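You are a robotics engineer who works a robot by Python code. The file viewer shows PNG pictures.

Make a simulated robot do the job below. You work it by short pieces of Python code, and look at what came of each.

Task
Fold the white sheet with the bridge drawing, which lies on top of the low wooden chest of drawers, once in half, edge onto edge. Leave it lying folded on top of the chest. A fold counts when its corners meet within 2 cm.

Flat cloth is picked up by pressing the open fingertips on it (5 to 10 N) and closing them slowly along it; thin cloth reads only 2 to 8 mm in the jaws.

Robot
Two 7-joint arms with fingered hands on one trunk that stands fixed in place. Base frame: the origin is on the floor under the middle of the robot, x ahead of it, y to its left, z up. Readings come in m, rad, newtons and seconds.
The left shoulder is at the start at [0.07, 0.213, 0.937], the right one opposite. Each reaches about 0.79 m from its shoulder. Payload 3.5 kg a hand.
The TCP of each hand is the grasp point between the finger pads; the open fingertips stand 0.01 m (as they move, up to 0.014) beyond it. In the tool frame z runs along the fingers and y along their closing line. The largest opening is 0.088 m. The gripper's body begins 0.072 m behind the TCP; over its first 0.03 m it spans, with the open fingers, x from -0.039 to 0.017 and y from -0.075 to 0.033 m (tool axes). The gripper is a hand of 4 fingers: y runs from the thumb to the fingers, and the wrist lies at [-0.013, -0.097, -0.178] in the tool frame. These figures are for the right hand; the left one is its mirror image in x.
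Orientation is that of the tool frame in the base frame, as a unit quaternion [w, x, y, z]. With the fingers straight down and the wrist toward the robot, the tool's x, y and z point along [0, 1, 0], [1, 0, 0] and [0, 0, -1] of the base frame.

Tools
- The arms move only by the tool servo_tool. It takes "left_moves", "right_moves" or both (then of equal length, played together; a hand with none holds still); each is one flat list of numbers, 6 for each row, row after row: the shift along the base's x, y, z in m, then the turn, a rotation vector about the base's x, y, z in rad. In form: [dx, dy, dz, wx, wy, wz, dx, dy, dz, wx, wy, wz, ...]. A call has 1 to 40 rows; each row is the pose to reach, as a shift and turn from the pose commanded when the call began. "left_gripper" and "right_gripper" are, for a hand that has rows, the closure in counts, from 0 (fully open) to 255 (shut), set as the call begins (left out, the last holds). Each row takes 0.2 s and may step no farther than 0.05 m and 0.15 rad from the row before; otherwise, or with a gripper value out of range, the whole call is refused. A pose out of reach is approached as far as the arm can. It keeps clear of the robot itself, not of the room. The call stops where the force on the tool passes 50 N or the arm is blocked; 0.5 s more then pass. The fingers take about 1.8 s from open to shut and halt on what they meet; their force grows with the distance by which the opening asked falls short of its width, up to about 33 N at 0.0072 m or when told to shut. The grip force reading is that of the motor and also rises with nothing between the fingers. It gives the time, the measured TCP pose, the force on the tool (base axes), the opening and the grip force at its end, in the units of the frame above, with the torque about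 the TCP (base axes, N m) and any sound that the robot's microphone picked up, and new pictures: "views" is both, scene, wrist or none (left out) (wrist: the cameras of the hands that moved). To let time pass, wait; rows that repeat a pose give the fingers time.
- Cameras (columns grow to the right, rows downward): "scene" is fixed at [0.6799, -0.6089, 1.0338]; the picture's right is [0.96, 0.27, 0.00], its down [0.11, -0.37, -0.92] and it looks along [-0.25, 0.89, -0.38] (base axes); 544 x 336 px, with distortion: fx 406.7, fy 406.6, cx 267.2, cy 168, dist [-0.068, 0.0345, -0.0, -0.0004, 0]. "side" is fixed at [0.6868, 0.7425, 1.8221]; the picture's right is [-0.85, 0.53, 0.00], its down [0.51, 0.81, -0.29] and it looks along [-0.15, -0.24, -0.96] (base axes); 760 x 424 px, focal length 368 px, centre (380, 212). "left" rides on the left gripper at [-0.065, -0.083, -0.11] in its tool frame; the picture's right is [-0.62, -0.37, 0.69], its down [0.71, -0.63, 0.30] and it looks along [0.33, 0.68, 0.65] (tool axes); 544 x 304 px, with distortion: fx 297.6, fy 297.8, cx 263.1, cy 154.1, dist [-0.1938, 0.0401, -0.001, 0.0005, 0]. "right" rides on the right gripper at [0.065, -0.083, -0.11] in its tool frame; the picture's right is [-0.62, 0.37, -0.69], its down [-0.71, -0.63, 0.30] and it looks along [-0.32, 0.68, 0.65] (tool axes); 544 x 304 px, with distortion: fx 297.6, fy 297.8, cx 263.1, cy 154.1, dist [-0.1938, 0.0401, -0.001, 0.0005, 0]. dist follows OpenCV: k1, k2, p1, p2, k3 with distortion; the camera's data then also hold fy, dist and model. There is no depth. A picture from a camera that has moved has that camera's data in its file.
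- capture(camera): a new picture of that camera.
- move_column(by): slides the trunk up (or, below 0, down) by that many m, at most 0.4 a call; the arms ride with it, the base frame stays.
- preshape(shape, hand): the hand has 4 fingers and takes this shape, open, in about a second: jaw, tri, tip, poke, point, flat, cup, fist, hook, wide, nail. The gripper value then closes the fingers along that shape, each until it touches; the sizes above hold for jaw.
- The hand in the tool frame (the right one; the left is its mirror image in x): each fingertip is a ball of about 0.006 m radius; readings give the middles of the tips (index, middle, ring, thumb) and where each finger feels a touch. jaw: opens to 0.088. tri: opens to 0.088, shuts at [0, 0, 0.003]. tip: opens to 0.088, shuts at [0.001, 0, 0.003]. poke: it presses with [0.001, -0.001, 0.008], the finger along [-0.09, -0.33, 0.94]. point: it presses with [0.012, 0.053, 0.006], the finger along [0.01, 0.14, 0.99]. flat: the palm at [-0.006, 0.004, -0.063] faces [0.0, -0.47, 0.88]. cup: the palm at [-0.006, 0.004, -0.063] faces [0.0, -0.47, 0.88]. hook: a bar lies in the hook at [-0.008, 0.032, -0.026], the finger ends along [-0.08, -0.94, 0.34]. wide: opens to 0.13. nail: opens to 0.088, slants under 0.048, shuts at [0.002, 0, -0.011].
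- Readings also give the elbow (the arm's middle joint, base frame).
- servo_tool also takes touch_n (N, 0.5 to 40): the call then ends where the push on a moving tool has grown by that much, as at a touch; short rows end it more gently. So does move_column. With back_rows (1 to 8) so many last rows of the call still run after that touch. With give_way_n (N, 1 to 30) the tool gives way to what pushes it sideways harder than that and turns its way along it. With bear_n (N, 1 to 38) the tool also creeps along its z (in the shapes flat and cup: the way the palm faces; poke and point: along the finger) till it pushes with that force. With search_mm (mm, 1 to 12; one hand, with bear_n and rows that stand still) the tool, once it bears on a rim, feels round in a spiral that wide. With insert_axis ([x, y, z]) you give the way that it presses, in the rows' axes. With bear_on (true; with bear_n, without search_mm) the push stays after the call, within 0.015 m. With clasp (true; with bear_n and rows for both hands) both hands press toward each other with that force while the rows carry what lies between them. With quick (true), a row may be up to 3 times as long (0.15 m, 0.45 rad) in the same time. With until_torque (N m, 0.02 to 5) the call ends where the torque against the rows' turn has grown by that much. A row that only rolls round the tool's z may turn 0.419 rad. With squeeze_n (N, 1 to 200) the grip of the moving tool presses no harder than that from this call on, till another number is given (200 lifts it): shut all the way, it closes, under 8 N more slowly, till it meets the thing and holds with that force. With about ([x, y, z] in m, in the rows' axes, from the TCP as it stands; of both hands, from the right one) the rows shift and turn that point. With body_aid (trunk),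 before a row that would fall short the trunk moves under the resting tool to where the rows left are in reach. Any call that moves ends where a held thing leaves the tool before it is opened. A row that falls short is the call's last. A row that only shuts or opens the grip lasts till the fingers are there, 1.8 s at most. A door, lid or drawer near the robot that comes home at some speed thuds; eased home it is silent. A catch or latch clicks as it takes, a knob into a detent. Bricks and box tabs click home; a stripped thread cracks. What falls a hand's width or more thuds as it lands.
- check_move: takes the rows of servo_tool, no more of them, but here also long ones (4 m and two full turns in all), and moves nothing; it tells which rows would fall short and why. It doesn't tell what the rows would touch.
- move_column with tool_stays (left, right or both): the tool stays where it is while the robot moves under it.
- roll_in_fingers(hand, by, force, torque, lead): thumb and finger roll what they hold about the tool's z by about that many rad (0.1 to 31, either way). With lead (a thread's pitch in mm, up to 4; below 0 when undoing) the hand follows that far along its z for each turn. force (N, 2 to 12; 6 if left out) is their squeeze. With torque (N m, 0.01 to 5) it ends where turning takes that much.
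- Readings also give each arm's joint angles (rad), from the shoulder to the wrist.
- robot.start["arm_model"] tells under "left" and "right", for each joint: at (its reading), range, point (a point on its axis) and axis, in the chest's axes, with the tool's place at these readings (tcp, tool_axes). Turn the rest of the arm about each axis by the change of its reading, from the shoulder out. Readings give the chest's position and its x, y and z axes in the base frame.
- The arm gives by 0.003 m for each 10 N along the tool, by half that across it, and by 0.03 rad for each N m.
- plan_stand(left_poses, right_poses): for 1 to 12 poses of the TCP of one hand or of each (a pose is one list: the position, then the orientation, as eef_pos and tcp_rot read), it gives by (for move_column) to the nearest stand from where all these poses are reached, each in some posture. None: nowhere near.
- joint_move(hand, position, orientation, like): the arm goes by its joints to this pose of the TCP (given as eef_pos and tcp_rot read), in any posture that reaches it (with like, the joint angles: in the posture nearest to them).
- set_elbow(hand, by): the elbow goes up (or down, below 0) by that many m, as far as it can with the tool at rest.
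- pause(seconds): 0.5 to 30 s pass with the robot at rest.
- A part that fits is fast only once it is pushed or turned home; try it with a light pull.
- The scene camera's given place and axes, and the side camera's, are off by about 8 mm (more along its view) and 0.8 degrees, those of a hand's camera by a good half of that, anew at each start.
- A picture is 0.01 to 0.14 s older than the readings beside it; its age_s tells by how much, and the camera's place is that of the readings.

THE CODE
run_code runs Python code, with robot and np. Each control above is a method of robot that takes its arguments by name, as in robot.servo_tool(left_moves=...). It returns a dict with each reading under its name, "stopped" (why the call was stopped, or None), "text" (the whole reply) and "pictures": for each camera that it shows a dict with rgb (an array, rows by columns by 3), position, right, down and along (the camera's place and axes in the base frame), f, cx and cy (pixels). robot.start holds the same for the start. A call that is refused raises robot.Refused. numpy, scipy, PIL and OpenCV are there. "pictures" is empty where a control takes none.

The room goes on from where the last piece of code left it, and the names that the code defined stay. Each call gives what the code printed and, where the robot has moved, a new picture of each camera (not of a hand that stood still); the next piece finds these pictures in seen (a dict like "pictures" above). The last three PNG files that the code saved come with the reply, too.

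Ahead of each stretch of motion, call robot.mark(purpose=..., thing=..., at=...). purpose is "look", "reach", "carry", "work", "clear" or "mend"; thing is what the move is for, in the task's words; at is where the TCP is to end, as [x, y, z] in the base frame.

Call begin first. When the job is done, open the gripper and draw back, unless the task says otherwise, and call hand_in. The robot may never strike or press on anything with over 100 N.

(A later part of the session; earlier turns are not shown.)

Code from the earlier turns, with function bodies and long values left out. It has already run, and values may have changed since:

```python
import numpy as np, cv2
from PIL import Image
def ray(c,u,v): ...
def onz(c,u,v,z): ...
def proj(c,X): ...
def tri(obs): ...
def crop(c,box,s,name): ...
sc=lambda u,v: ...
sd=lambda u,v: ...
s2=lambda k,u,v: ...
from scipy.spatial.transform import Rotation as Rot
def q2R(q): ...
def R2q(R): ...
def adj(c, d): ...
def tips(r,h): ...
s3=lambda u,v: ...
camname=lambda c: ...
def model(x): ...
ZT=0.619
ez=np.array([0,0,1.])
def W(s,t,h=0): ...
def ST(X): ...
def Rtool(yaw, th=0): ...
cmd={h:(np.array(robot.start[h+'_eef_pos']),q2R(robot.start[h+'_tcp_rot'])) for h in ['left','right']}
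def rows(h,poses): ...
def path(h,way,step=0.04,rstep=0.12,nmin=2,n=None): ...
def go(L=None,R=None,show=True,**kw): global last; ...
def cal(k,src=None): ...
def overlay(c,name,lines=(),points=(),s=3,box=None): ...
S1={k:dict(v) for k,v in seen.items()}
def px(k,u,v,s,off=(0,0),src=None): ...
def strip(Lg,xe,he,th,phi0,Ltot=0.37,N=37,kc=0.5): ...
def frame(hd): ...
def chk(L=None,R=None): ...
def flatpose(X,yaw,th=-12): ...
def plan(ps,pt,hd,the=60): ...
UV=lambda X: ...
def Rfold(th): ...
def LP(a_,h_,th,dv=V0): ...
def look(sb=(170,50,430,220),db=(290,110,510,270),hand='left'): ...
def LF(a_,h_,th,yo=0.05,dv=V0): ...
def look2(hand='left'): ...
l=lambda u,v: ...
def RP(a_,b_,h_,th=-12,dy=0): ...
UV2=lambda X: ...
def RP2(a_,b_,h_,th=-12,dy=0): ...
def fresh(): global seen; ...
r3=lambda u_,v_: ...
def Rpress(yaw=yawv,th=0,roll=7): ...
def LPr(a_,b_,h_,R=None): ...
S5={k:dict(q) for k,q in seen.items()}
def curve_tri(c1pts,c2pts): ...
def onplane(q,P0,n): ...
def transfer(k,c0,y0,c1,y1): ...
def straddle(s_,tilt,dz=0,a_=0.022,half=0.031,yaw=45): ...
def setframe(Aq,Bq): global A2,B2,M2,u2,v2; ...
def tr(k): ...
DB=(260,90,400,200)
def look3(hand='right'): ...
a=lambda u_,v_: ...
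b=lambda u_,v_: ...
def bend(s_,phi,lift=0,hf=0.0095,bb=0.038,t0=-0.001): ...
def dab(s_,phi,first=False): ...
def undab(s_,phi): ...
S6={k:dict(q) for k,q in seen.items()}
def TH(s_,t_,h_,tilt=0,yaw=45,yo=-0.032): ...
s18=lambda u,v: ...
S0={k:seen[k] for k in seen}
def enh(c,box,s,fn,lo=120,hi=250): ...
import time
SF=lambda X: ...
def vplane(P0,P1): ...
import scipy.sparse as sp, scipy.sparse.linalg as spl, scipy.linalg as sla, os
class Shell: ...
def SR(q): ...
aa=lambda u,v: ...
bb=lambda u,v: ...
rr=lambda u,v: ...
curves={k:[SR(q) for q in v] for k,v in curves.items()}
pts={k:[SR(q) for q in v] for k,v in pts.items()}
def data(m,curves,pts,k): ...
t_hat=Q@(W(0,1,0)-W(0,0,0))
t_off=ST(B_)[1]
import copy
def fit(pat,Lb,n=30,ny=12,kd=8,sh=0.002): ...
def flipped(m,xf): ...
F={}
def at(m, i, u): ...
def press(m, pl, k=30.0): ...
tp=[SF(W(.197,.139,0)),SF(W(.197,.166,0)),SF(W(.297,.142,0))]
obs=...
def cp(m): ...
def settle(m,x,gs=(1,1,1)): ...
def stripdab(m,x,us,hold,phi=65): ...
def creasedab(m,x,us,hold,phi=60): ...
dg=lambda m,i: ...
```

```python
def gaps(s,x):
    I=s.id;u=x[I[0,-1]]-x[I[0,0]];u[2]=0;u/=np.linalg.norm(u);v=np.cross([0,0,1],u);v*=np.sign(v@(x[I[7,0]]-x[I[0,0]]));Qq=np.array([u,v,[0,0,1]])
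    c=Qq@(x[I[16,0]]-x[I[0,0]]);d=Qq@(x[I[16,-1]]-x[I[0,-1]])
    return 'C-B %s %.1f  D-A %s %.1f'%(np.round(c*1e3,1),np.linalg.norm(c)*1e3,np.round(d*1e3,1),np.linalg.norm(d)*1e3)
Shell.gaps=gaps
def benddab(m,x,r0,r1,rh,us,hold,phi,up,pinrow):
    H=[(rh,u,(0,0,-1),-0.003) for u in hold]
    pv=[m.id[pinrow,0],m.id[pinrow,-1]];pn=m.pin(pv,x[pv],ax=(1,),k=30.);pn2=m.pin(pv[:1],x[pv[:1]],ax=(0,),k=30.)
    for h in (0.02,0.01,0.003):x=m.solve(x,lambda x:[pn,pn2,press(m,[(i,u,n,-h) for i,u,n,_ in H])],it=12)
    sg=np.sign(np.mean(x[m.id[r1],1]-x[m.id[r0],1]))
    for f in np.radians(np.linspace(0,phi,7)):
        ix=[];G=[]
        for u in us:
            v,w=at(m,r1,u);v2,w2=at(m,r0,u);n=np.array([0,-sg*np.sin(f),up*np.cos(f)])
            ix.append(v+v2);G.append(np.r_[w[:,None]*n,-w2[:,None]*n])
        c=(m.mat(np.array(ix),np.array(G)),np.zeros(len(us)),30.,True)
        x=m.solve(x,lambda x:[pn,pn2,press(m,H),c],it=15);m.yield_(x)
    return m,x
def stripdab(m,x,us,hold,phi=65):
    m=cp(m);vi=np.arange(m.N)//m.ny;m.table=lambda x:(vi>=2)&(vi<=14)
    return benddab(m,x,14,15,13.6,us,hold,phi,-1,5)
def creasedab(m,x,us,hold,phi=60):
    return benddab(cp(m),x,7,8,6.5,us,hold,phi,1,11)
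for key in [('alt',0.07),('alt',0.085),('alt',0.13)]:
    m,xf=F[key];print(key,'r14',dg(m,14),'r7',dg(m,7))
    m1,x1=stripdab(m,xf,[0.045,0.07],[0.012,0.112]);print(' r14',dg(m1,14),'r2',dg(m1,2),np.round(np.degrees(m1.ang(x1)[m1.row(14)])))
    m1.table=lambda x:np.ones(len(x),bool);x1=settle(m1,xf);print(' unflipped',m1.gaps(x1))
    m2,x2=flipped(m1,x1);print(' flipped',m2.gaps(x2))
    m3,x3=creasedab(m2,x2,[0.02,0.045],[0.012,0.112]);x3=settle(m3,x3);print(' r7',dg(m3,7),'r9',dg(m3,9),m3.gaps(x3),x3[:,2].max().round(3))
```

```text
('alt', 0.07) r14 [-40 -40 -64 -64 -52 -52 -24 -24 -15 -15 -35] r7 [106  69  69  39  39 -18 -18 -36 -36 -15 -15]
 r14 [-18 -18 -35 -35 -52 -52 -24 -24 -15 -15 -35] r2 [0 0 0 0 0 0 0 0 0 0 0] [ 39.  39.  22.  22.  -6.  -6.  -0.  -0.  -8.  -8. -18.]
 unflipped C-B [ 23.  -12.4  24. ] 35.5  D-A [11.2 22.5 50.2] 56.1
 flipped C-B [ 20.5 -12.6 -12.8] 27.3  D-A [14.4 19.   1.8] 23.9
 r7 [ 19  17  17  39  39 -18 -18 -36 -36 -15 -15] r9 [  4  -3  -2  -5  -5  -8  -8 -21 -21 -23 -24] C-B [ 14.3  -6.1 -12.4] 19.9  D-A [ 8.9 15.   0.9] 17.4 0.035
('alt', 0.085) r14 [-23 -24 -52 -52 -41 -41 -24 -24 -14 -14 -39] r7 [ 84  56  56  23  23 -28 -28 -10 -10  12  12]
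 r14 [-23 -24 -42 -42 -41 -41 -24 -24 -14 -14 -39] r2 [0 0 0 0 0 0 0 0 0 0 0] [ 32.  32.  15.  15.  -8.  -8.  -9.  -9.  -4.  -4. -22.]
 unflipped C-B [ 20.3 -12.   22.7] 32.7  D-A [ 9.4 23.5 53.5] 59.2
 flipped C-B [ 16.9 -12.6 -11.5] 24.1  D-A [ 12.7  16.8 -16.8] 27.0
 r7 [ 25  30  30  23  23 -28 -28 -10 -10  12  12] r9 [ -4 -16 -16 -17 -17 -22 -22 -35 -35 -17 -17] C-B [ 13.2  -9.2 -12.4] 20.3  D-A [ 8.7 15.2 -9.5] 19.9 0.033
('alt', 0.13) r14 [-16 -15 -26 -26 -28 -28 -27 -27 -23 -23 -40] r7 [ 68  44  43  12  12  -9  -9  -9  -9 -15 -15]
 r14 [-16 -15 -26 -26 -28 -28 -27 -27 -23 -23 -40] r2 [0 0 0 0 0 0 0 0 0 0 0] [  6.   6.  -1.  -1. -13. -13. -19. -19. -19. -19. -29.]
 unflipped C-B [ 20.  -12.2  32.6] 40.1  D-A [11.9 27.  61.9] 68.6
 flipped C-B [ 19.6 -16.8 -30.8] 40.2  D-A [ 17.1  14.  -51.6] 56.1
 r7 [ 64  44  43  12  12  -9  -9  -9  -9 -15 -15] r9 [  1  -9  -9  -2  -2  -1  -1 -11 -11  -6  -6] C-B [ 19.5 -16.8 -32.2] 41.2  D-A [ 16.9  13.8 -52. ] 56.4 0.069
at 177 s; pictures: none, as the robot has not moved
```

```python
def solve(s,x,extra=None,it=60,ty=None,tol=5e-5,grav=1.):
    x=x.copy();lam=0.02;ty=s.ty if ty is None else ty;Id=sp.identity(3*s.N)
    for n_ in range(it):
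        C,d=s.cons(x);Xe=[(C,d,s.kc,True)]+list(extra(x) if extra else [])
        M=sp.vstack([q[0] for q in Xe]).tocsr();t=np.concatenate([q[1] for q in Xe]);kk=np.concatenate([np.full(len(q[1]),q[2]) for q in Xe]);one=np.concatenate([np.full(len(q[1]),q[3]) for q in Xe])
        def en(y):
            ae=np.abs(s.ang(y)-s.t0);q=np.minimum(ae,ty);r_=M@y.ravel()-t;r_=np.where(one,np.minimum(r_,0),r_)
            return np.sum(s.k*(q*ae-q*q/2))+s.ks/2*np.sum((np.linalg.norm(y[s.E[:,0]]-y[s.E[:,1]],axis=1)-s.L)**2)+grav*s.m@y[:,2]+np.sum(kk*r_*r_)/2
        th,J=s.ang(x,True);e=th-s.t0
        g=J.T@(s.k*np.clip(e,-ty,ty));Hs=J.T@sp.diags(s.k*np.minimum(1,ty/np.maximum(np.abs(e),1e-9)))@J
        dv=x[s.E[:,0]]-x[s.E[:,1]];l=np.linalg.norm(dv,axis=1);dn=dv/l[:,None]
        Je=s.mat(s.E,np.stack([dn,-dn],1));g+=s.ks*Je.T@(l-s.L);Hs=Hs+s.ks*Je.T@Je;g[2::3]+=grav*s.m
        r0=M@x.ravel()-t;E0=en(x);ok=False;act=~one|(r0<1e-5)
        for tr in range(6):
            for inner in range(6):
                ka=kk*act;lu=spl.splu((Hs+M.T@sp.diags(ka)@M+lam*Id).tocsc(),permc_spec='MMD_AT_PLUS_A',diag_pivot_thresh=0,options=dict(SymmetricMode=True))
                dx=-lu.solve(g+M.T@(ka*r0));rn=r0+M@dx;a2=~one|(rn<0)
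                if np.all((a2==act)|(np.abs(rn)<2e-5)):break
                act=a2 if inner<3 else a2|act
            dx=dx.reshape(-1,3);mx=np.abs(dx).max()
            for sc in (min(1,0.006/mx),min(1,0.006/mx)*0.3):
                y=x+dx*sc
                for _ in range(2):
                    r2=np.linalg.norm(y[s.E[:,0]]-y[s.E[:,1]],axis=1)-l-Je@dx.ravel()*sc
                    y=y-lu.solve(s.ks*Je.T@r2).reshape(-1,3)
                if en(y)<E0:ok=True;break
            if ok:lam=max(lam/3,1e-3);break
            lam*=6
        if not ok:break
        x=y
        if mx<tol and lam<0.05:break
    s.nit=n_;s.lam=lam;return x
Shell.solve=solve
t=time.time()
for key in [('alt',0.085),('alt',0.13)]:
    m,xf=F[key];x=settle(m,xf);print(key,m.gaps(x),m.nit,m.lam,'r14',dg(m,14),'r7',dg(m,7))
    m1,x1=stripdab(m,xf,[0.045,0.07],[0.012,0.112]);print(' r14',dg(m1,14),'r2',dg(m1,2),np.round(np.degrees(m1.ang(x1)[m1.row(14)])),m1.nit,m1.lam)
    m1.table=lambda x:np.ones(len(x),bool);x1=settle(m1,xf);print(' unflipped',m1.gaps(x1))
    m2,x2=flipped(m1,x1);print(' flipped',m2.gaps(x2),m2.nit,m2.lam)
    m3,x3=creasedab(m2,x2,[0.02,0.045],[0.012,0.112]);x3=settle(m3,x3);print(' r7',dg(m3,7),'r9',dg(m3,9),m3.gaps(x3),x3[:,2].max().round(3),time.time()-t)
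```

```text
('alt', 0.085) C-B [ 20.5 -11.5  24. ] 33.6  D-A [ 9.1 23.9 63.6] 68.5 0 933.1200000000001 r14 [-23 -24 -52 -52 -41 -41 -24 -24 -14 -14 -39] r7 [ 84  56  56  23  23 -28 -28 -10 -10  12  12]
 r14 [-23 -24 -43 -43 -41 -41 -24 -24 -14 -14 -39] r2 [0 0 0 0 0 0 0 0 0 0 0] [ 31.  31.  14.  14.  -8.  -8.  -8.  -8.  -3.  -3. -22.] 14 0.001
 unflipped C-B [ 20.3 -11.9  22.8] 32.8  D-A [ 9.4 23.6 53.6] 59.3
 flipped C-B [ 16.9 -12.6 -11.6] 24.1  D-A [ 12.7  16.8 -16.9] 27.0 0 0.006666666666666667
 r7 [ 25  30  30  23  23 -28 -28 -10 -10  12  12] r9 [ -4 -16 -16 -17 -17 -22 -22 -35 -35 -17 -17] C-B [ 13.2  -9.2 -12.4] 20.3  D-A [ 8.7 15.2 -9.6] 19.9 0.033 6.098801612854004
('alt', 0.13) C-B [ 19.9 -12.2  32.8] 40.3  D-A [12.1 26.7 69. ] 74.9 0 0.006666666666666667 r14 [-16 -15 -26 -26 -28 -28 -27 -27 -23 -23 -40] r7 [ 68  44  43  12  12  -9  -9  -9  -9 -15 -15]
 r14 [-16 -15 -26 -26 -28 -28 -27 -27 -23 -23 -40] r2 [0 0 0 0 0 0 0 0 0 0 0] [  6.   6.  -1.  -1. -13. -13. -19. -19. -19. -19. -29.] 14 0.001
 unflipped C-B [ 20.  -12.2  32.6] 40.1  D-A [11.9 27.  61.9] 68.6
 flipped C-B [ 19.6 -16.8 -30.8] 40.2  D-A [ 17.1  14.  -51.6] 56.1 0 0.006666666666666667
 r7 [ 64  44  43  12  12  -9  -9  -9  -9 -15 -15] r9 [  1  -9  -9  -2  -2  -1  -1 -11 -11  -6  -6] C-B [ 19.5 -16.8 -32. ] 41.0  D-A [ 17.   13.9 -51.8] 56.2 0.069 10.274166345596313
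at 177 s; pictures: none, as the robot has not moved
```

```python
import glob
print(glob.glob('*.png'),os.getcwd())
def haspic(v,d=0):
    if isinstance(v,dict):
        if 'rgb' in v:return True
        return d<3 and any(haspic(q,d+1) for q in v.values())
    if isinstance(v,(list,tuple)):return d<3 and any(haspic(q,d+1) for q in v[:20])
    return False
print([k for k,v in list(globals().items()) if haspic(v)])
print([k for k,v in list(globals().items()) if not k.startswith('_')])
```

```text
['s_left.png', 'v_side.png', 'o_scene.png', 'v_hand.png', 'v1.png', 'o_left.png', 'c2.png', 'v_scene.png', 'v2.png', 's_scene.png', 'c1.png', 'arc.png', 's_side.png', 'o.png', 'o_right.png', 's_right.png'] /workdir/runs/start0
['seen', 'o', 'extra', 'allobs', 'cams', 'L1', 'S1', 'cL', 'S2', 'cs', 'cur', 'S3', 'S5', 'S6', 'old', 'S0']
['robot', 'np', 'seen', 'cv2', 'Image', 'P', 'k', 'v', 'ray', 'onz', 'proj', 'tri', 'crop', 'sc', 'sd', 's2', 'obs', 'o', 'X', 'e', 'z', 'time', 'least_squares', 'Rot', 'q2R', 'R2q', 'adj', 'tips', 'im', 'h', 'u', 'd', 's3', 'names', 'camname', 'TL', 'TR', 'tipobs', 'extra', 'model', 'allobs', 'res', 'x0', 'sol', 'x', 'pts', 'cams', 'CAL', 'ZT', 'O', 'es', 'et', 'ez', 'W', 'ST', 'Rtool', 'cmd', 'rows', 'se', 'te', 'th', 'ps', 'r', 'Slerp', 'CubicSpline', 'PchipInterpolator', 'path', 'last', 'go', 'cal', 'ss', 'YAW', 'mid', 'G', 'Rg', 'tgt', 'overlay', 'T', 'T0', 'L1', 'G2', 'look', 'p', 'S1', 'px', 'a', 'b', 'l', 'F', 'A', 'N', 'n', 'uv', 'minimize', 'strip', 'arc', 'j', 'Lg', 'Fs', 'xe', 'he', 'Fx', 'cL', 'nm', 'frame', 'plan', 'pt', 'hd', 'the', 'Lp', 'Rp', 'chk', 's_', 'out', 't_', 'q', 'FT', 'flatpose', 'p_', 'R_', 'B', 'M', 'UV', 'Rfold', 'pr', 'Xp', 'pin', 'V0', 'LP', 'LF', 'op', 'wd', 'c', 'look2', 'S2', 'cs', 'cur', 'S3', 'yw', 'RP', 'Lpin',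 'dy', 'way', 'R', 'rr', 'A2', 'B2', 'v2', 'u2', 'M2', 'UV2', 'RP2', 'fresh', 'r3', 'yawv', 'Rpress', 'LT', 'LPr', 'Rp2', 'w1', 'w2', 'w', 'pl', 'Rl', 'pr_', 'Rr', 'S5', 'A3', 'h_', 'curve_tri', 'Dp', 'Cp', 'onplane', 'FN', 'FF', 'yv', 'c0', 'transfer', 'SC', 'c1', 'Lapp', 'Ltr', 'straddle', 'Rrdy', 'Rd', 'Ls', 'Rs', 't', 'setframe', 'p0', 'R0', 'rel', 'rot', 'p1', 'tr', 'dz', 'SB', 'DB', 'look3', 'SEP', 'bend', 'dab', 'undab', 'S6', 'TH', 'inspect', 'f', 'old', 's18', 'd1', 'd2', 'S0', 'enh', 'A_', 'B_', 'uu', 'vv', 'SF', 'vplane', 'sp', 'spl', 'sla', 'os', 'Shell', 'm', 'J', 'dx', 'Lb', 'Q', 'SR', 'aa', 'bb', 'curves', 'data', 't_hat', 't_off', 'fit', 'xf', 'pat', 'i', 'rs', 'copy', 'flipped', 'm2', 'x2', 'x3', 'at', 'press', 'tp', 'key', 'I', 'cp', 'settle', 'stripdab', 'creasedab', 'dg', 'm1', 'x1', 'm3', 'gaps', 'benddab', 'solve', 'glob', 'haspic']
at 177 s; pictures: none, as the robot has not moved
```

```python
print({n:list(globals()[n].keys()) for n in ('L1','S1','cL','S2','cs','cur','S3','S5','S6') if isinstance(globals()[n],dict)})
ims=[]
for n in ('S1','S2','S3','S5','S6'):
    s=globals()[n]
    if 'scene' in s:ims.append(np.asarray(Image.fromarray(s['scene']['rgb']).crop((170,80,390,260)).resize((660,540),Image.BICUBIC)))
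while len(ims)<6:ims.append(ims[0]*0)
Image.fromarray(np.vstack([np.hstack(ims[:3]),np.hstack(ims[3:6])])).save('v1.png')
ims=[]
for n in ('S2','S3','S5','S6'):
    s=globals()[n]
    for k in ('left','right'):
        ims.append(s[k]['rgb'] if k in s else np.zeros((304,544,3),'uint8'))
Image.fromarray(np.vstack([np.hstack(ims[i:i+2]) for i in range(0,8,2)])).save('v2.png')
```

```text
{'L1': ['position', 'right', 'down', 'along', 'f', 'cx', 'cy', 'fy', 'dist', 'model', 'age_s', 'rgb'], 'S1': ['scene', 'right', 'left', 'side'], 'cL': ['position', 'right', 'down', 'along', 'f', 'cx', 'cy', 'fy', 'dist', 'model', 'age_s', 'rgb'], 'S2': ['scene', 'right', 'left', 'side'], 'cs': ['scene', 'side', 'left'], 'cur': ['scene', 'side', 'left'], 'S3': ['scene', 'side', 'left', 'right'], 'S5': ['scene', 'right', 'left', 'side'], 'S6': ['scene', 'right', 'left', 'side']}
at 177 s; pictures: v1.png, v2.png
```

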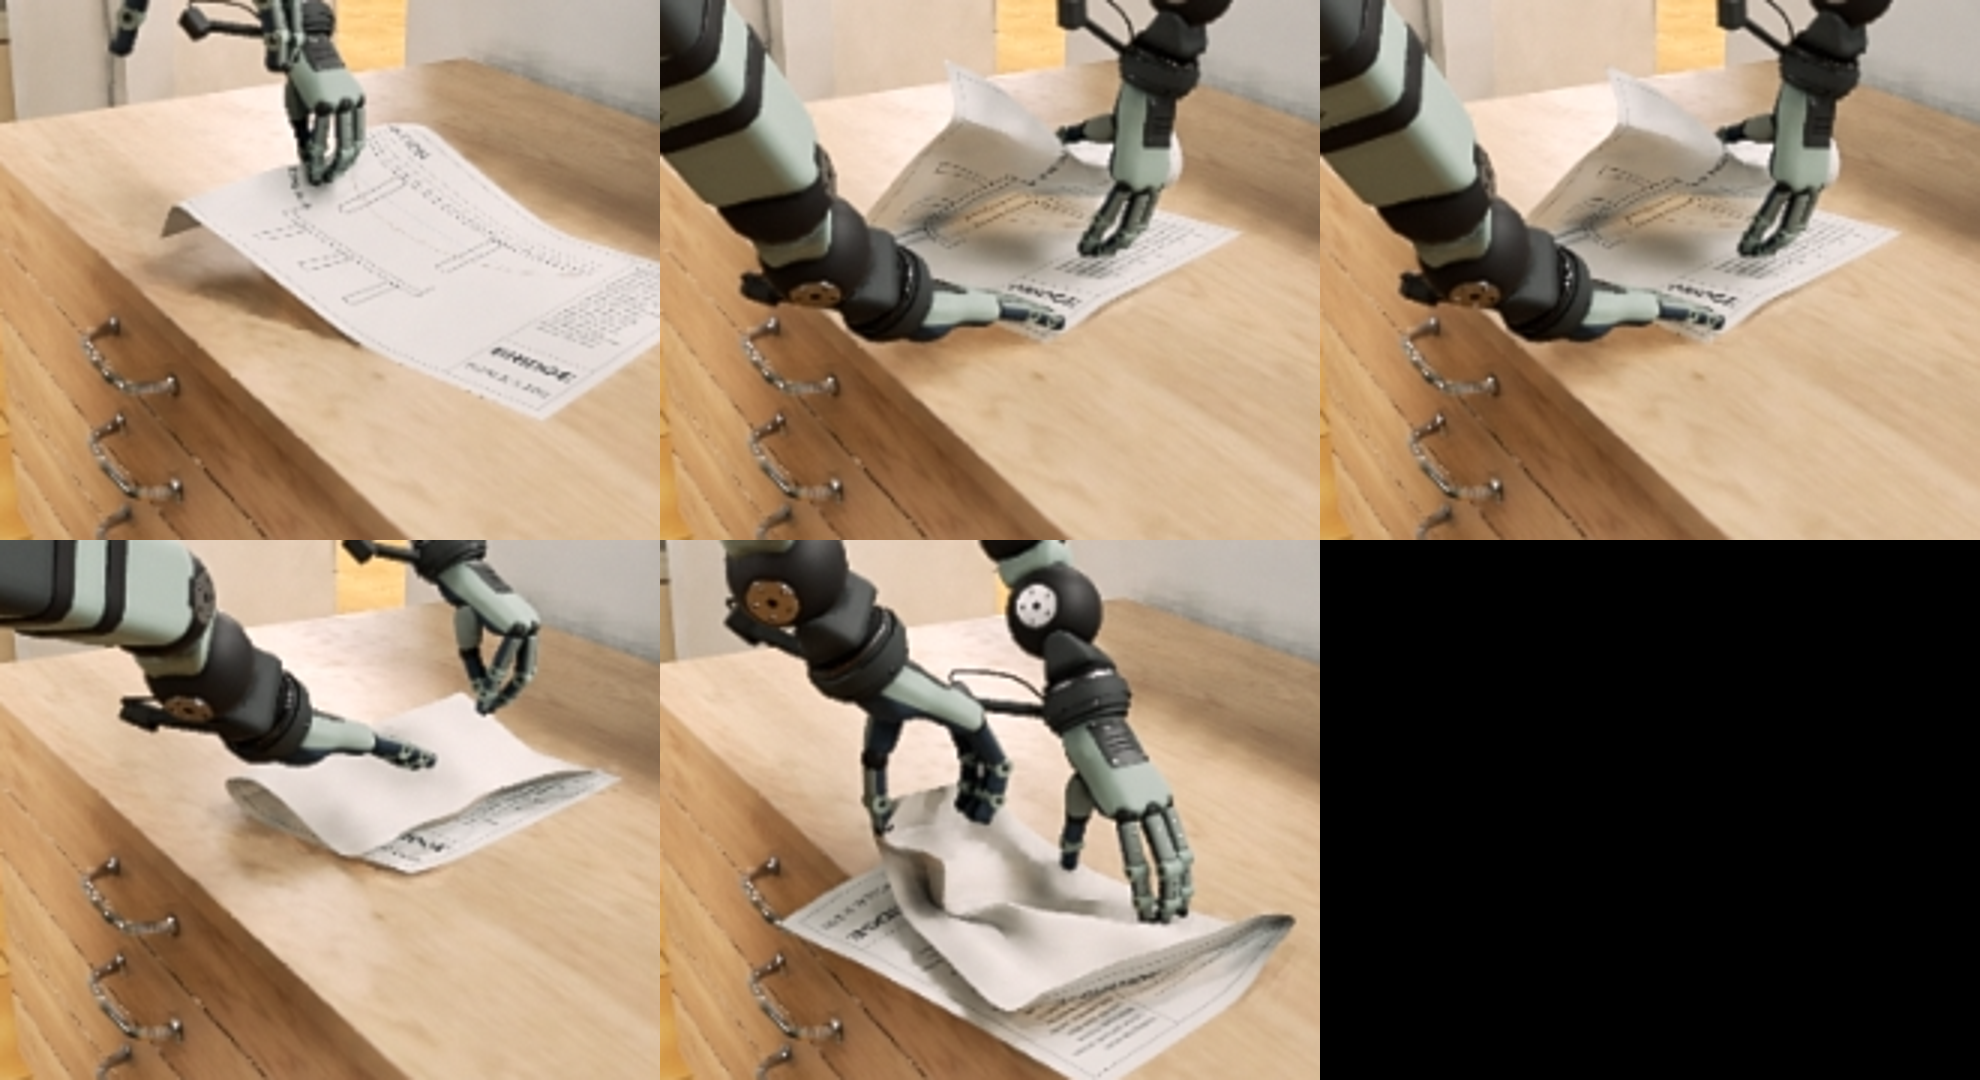

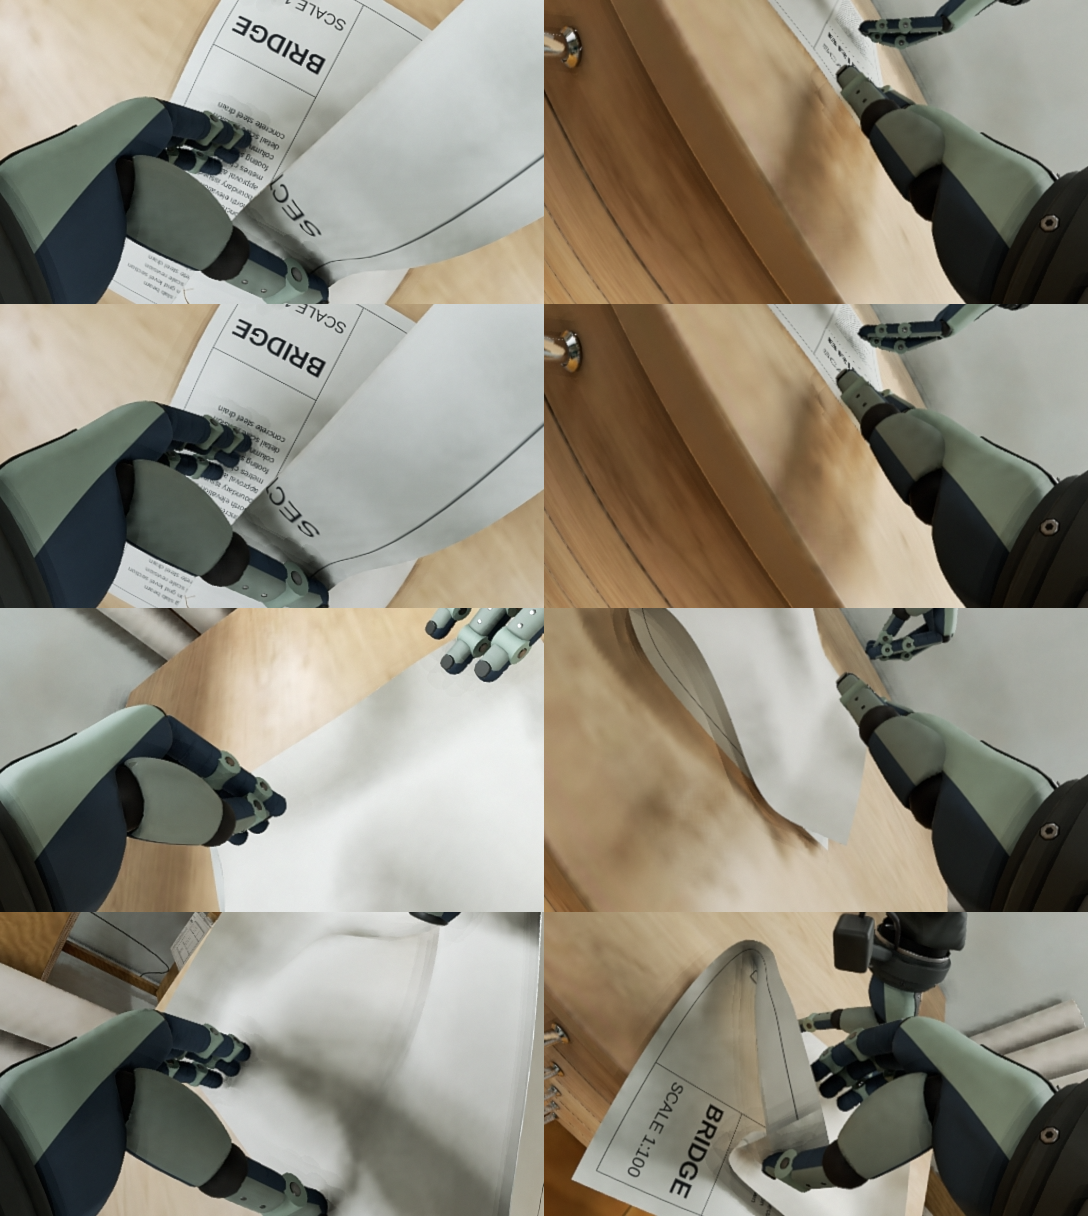

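```python
crop(S1['scene'],(210,110,420,230),7,'v1.png')
crop(S1['side'],(310,110,480,250),8,'v2.png')
crop(S5['right'],(60,0,340,270),5,'v_hand.png')
```

```text
at 177 s; pictures: v1.png, v2.png, v_hand.png
```

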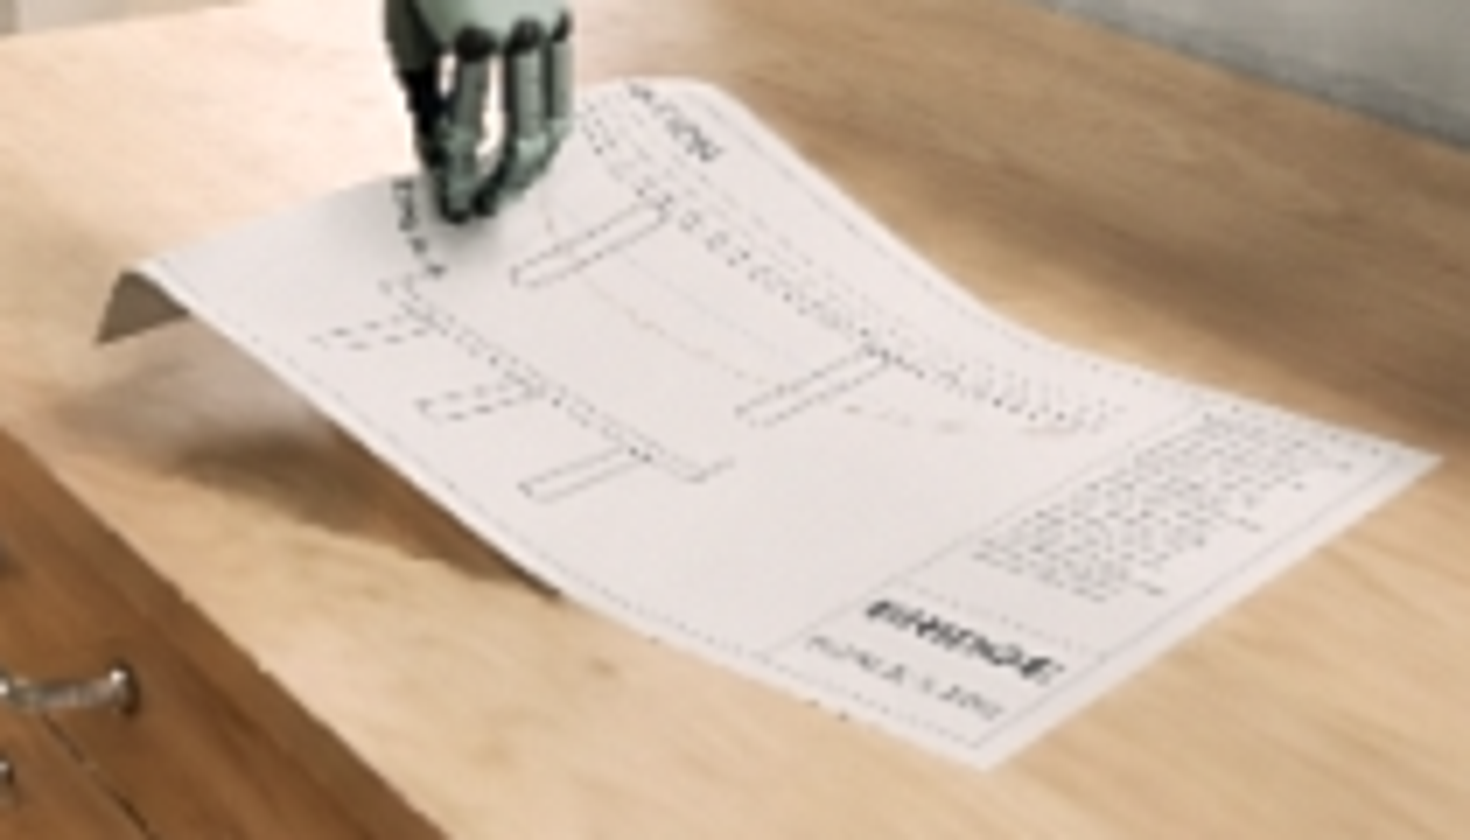

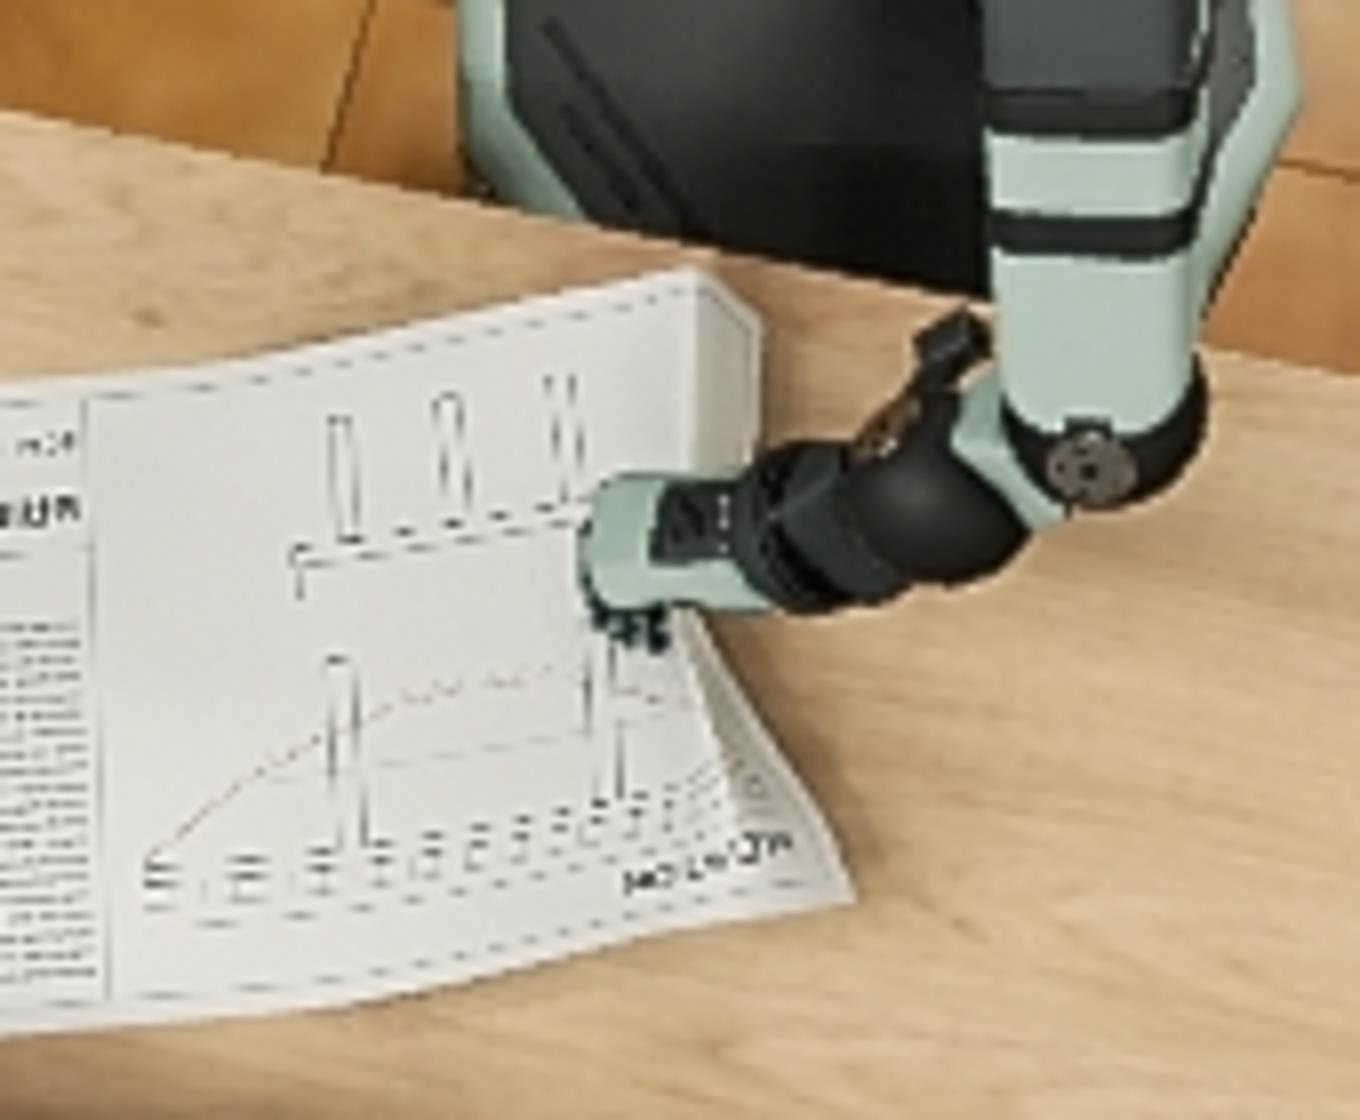

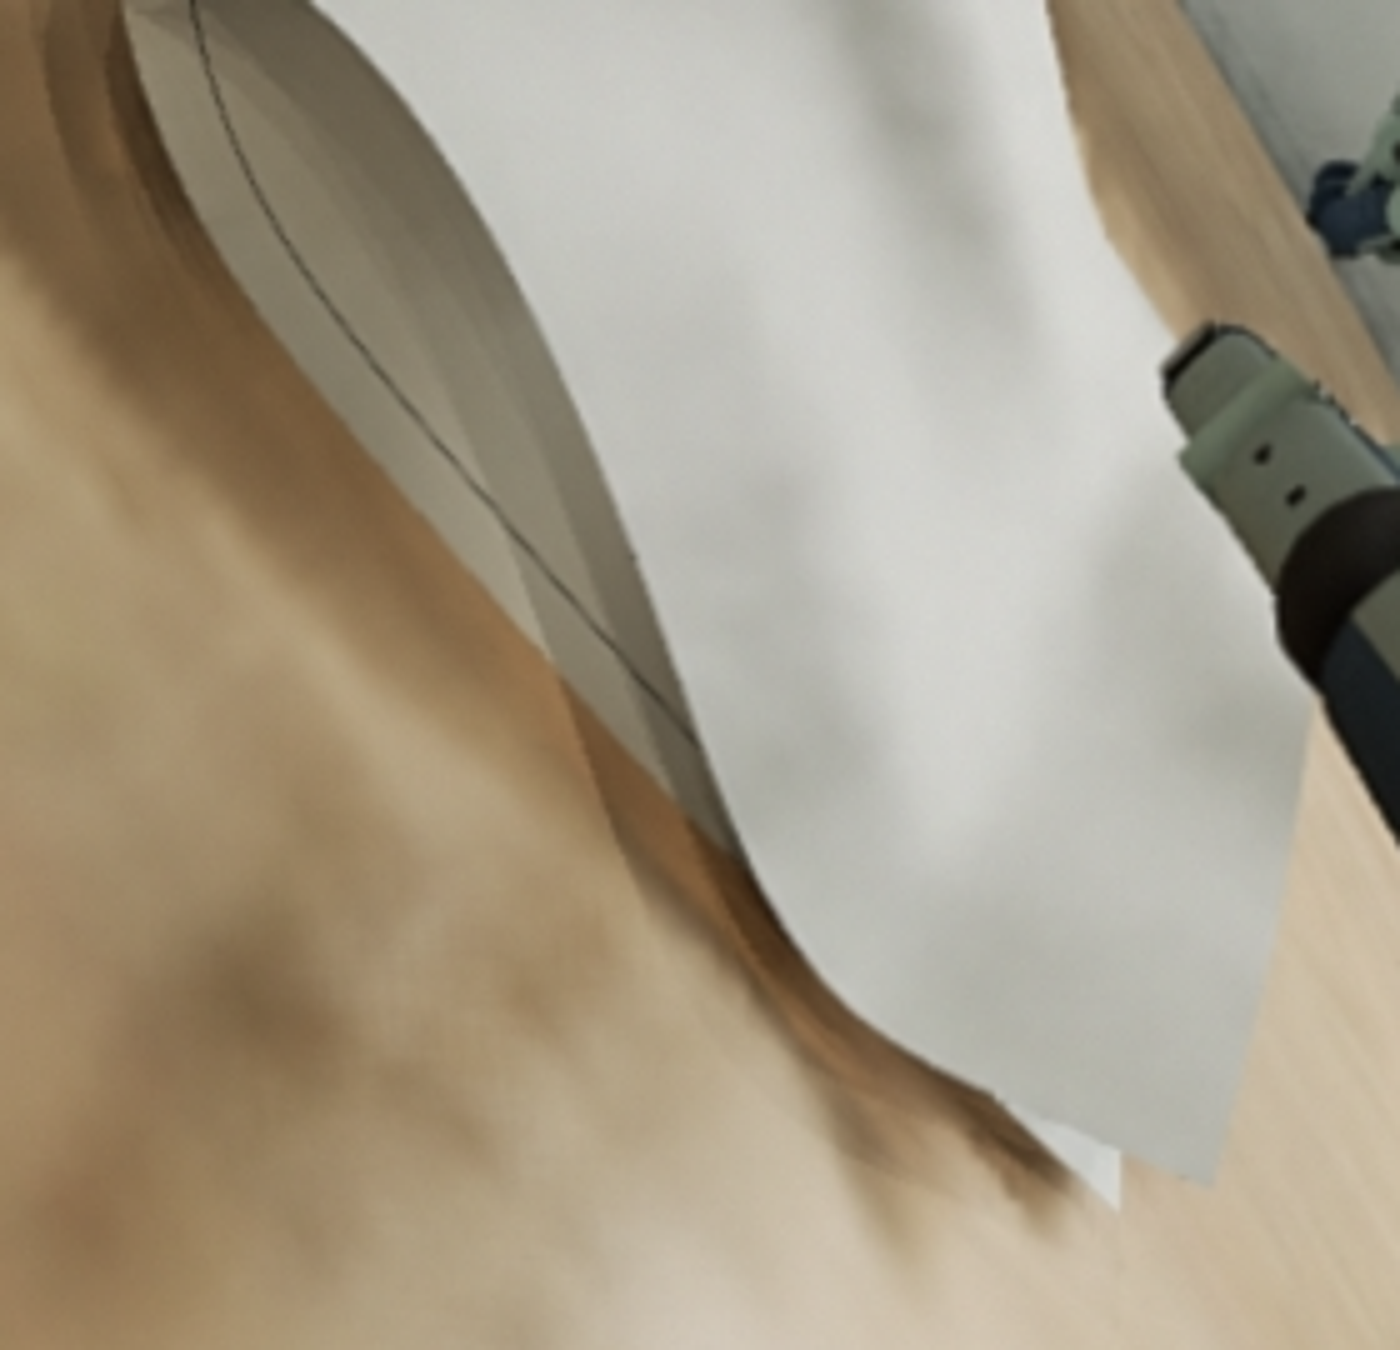

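```python
a1=lambda u,v:px('scene',u,v,7,(210,110),S1);b1=lambda u,v:px('side',u,v,8,(310,110),S1)
A1=onz(*a1(985,770),ZT+.001);B1=onz(*a1(1442,457),ZT+.001);K1,e=tri([a1(125,268),b1(695,265)]);D1,e2=tri([a1(98,345),b1(762,320)]);C1,e3=tri([a1(700,80),b1(855,903)])
print(np.linalg.norm(A1-B1),ST(A1),ST(B1),ST(K1),e,ST(D1),e2,np.linalg.norm(K1-D1))
pl=vplane(A1,K1);dd=K1-A1;dd[2]=0;dd/=np.linalg.norm(dd)
for q in [(985,770),(880,728),(780,690),(650,640),(560,595),(470,530),(380,460),(290,390),(190,312),(130,270)]:
    X=onplane(a1(*q),*pl);print(np.round([(X-A1)@dd,X[2]-ZT],4))
crop(S5['scene'],(235,145,385,200),10,'v1.png')
crop(S5['side'],(320,110,450,240),9,'v2.png')
```

```text
0.2970955086462063 [0.14464101 0.14758085 0.001     ] [0.23400746 0.43091701 0.001     ] [0.48836804 0.0401477  0.0607014 ] [np.float64(0.0008), np.float64(0.0008)] [0.51947373 0.04055938 0.02091124] [np.float64(0.0001), np.float64(0.0001)] 0.05050733003197887
[0.    0.001]
[0.0358 0.0008]
[ 0.0716 -0.    ]
[ 0.1212 -0.001 ]
[0.1578 0.0019]
[0.1963 0.0121]
[0.2365 0.0246]
[0.2786 0.0376]
[0.3277 0.0529]
[0.3586 0.0606]
at 177 s; pictures: v1.png, v2.png
```

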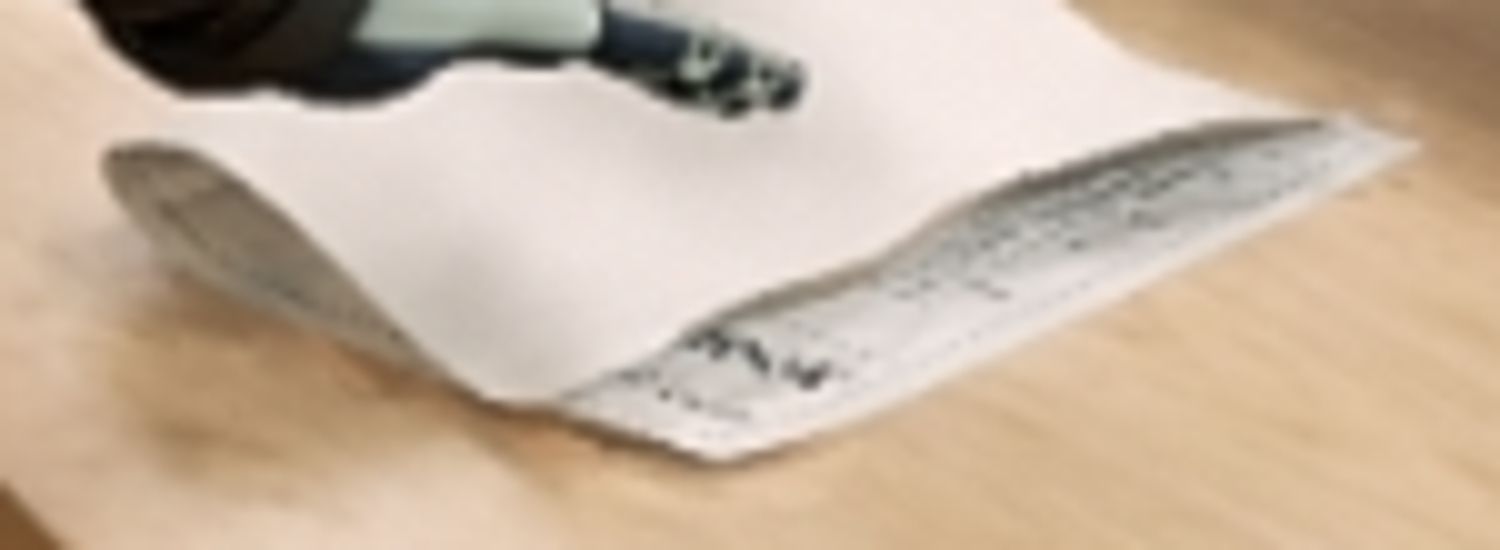

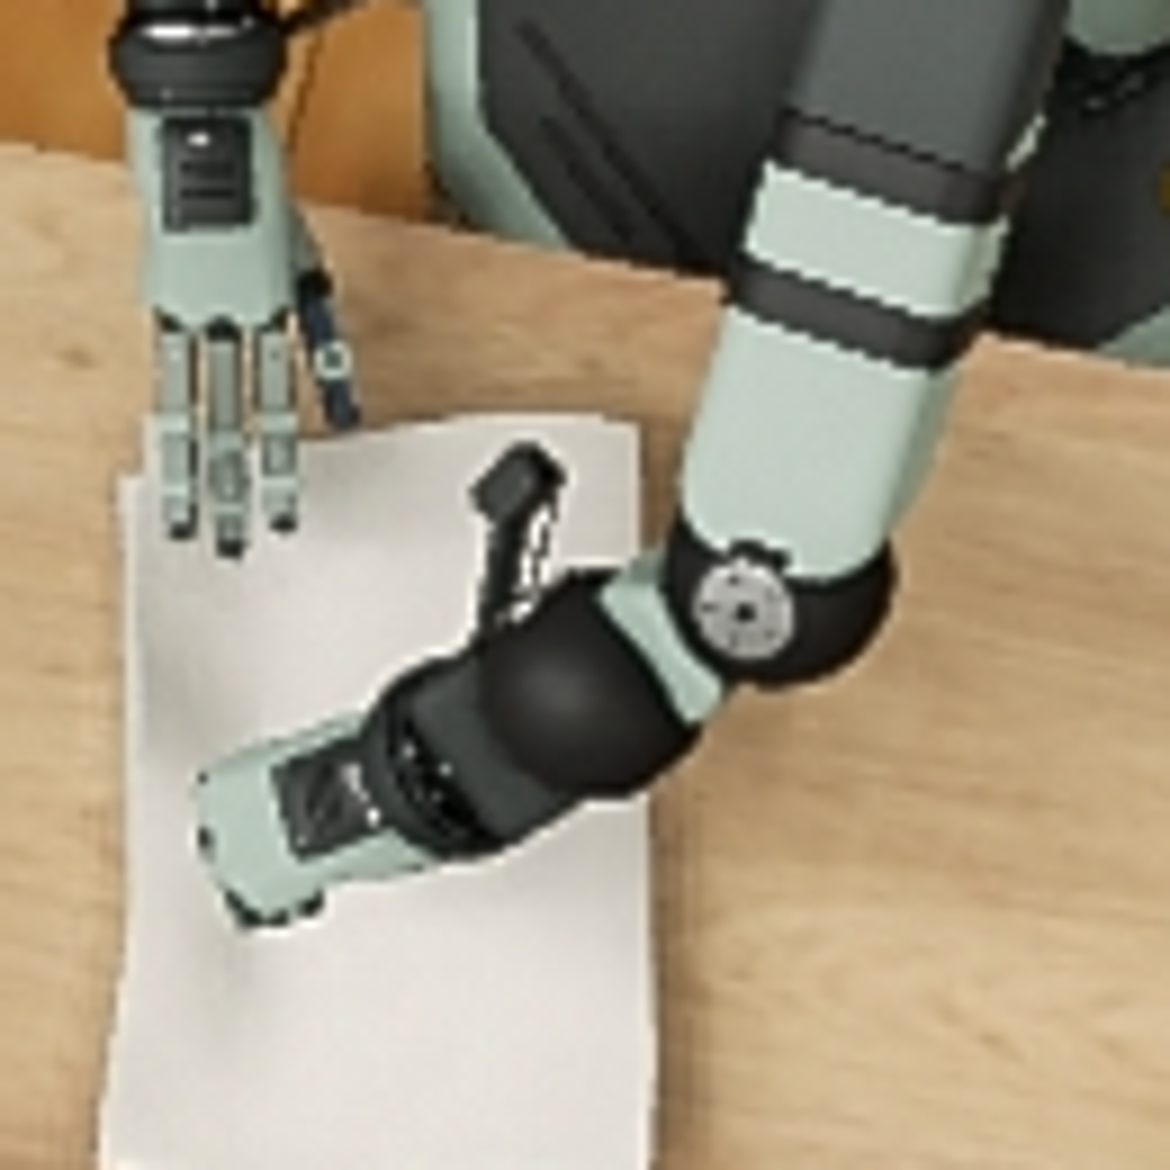

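```python
a5=lambda u,v:px('scene',u,v,10,(235,145),S5);b5=lambda u,v:px('side',u,v,9,(320,110),S5);r5=lambda u,v:px('right',u,v,5,(60,0),S5)
A5,e=tri([a5(725,462),r5(1118,1210),b5(118,480)]);K5,e2=tri([a5(103,160),b5(638,425)]);D5,e3=tri([a5(555,405),r5(1213,1187)]);B5=onz(*a5(1420,143),ZT+.001)
print(ST(A5),e,ST(K5),e2,ST(D5),e3,ST(B5))
u5=(B5-A5);u5[2]=0;u5/=np.linalg.norm(u5);v5=np.cross(ez,u5);v5*=np.sign(v5@(K5-A5))
f5=lambda X:np.round(np.array([(X-A5)@u5,(X-A5)@v5,X[2]-ZT])*1e3)
print('K',f5(K5),'D',f5(D5))
pl=vplane(A5,K5)
print('low',[f5(onplane(a5(*q),*pl)).tolist() for q in [(600,425),(410,372),(300,335),(180,280),(150,245),(120,205),(103,160)]])
print('low r',[f5(onplane(r5(*q),*pl)).tolist() for q in [(740,870),(550,660),(380,450),(260,295),(190,195),(150,110),(125,10)]])
pl=vplane(D5,K5)
print('top',[f5(onplane(a5(*q),*pl)).tolist() for q in [(125,147),(165,145),(205,160),(250,195),(330,275),(410,355),(490,402),(555,405)]])
print('top r',[f5(onplane(r5(*q),*pl)).tolist() for q in [(315,0),(400,90),(490,230),(570,400),(640,570),(700,740),(770,905),(870,1025),(990,1092),(1110,1145)]])
```

```text
[0.2818508  0.13845993 0.00703147] [np.float64(0.0009), np.float64(0.0013), np.float64(0.0015)] [0.47595083 0.07999244 0.02371328] [np.float64(0.0003), np.float64(0.0003)] [0.29563793 0.10545685 0.03221049] [np.float64(0.0083), np.float64(0.0083)] [0.36227401 0.42120098 0.001     ]
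K [ -3. 203.  24.] D [-28.  22.  32.]
low [[-1.0, 37.0, 5.0], [-1.0, 96.0, -1.0], [-2.0, 133.0, -3.0], [-3.0, 175.0, -1.0], [-3.0, 186.0, 5.0], [-3.0, 196.0, 13.0], [-3.0, 202.0, 24.0]]
low r [[-1.0, 77.0, -2.0], [-2.0, 113.0, -2.0], [-2.0, 145.0, 0.0], [-3.0, 167.0, 2.0], [-3.0, 181.0, 3.0], [-3.0, 191.0, 7.0], [-3.0, 200.0, 13.0]]
top [[-5.0, 192.0, 30.0], [-7.0, 175.0, 37.0], [-9.0, 158.0, 38.0], [-12.0, 140.0, 35.0], [-16.0, 109.0, 25.0], [-20.0, 78.0, 15.0], [-24.0, 50.0, 14.0], [-27.0, 27.0, 22.0]]
top r [[-6.0, 182.0, 35.0], [-8.0, 169.0, 37.0], [-10.0, 153.0, 37.0], [-12.0, 135.0, 33.0], [-15.0, 117.0, 28.0], [-17.0, 99.0, 21.0], [-20.0, 79.0, 15.0], [-23.0, 61.0, 16.0], [-25.0, 47.0, 25.0], [-26.0, 36.0, 34.0]]
at 177 s; pictures: none, as the robot has not moved
```

```python
c6,c0_=S6['right'],S0['right']
print(np.round(ST(np.array(c6['position'])),4),np.round(ST(np.array(c0_['position'])),4),np.round(c6['along'],3),np.round(c0_['along'],3))
tcp6=cmd['right'][0]+np.array(c6['position'])-np.array(c0_['position']);th6=tcp6+Rtool(45)@np.array([0,-0.031,0.003])
print(SF(th6))
crop(S6['scene'],(190,120,390,270),7,'v1.png');crop(S6['right'],(0,0,544,304),3,'v_hand.png');crop(S6['side'],DB,9,'v2.png')
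```

```text
[ 0.3529 -0.0657  0.192 ] [ 0.3848 -0.1338  0.2105] [ 0.707  0.256 -0.659] [ 0.716  0.258 -0.648]
[0.2298 0.0367 0.0805]
at 177 s; pictures: v1.png, v_hand.png, v2.png
```

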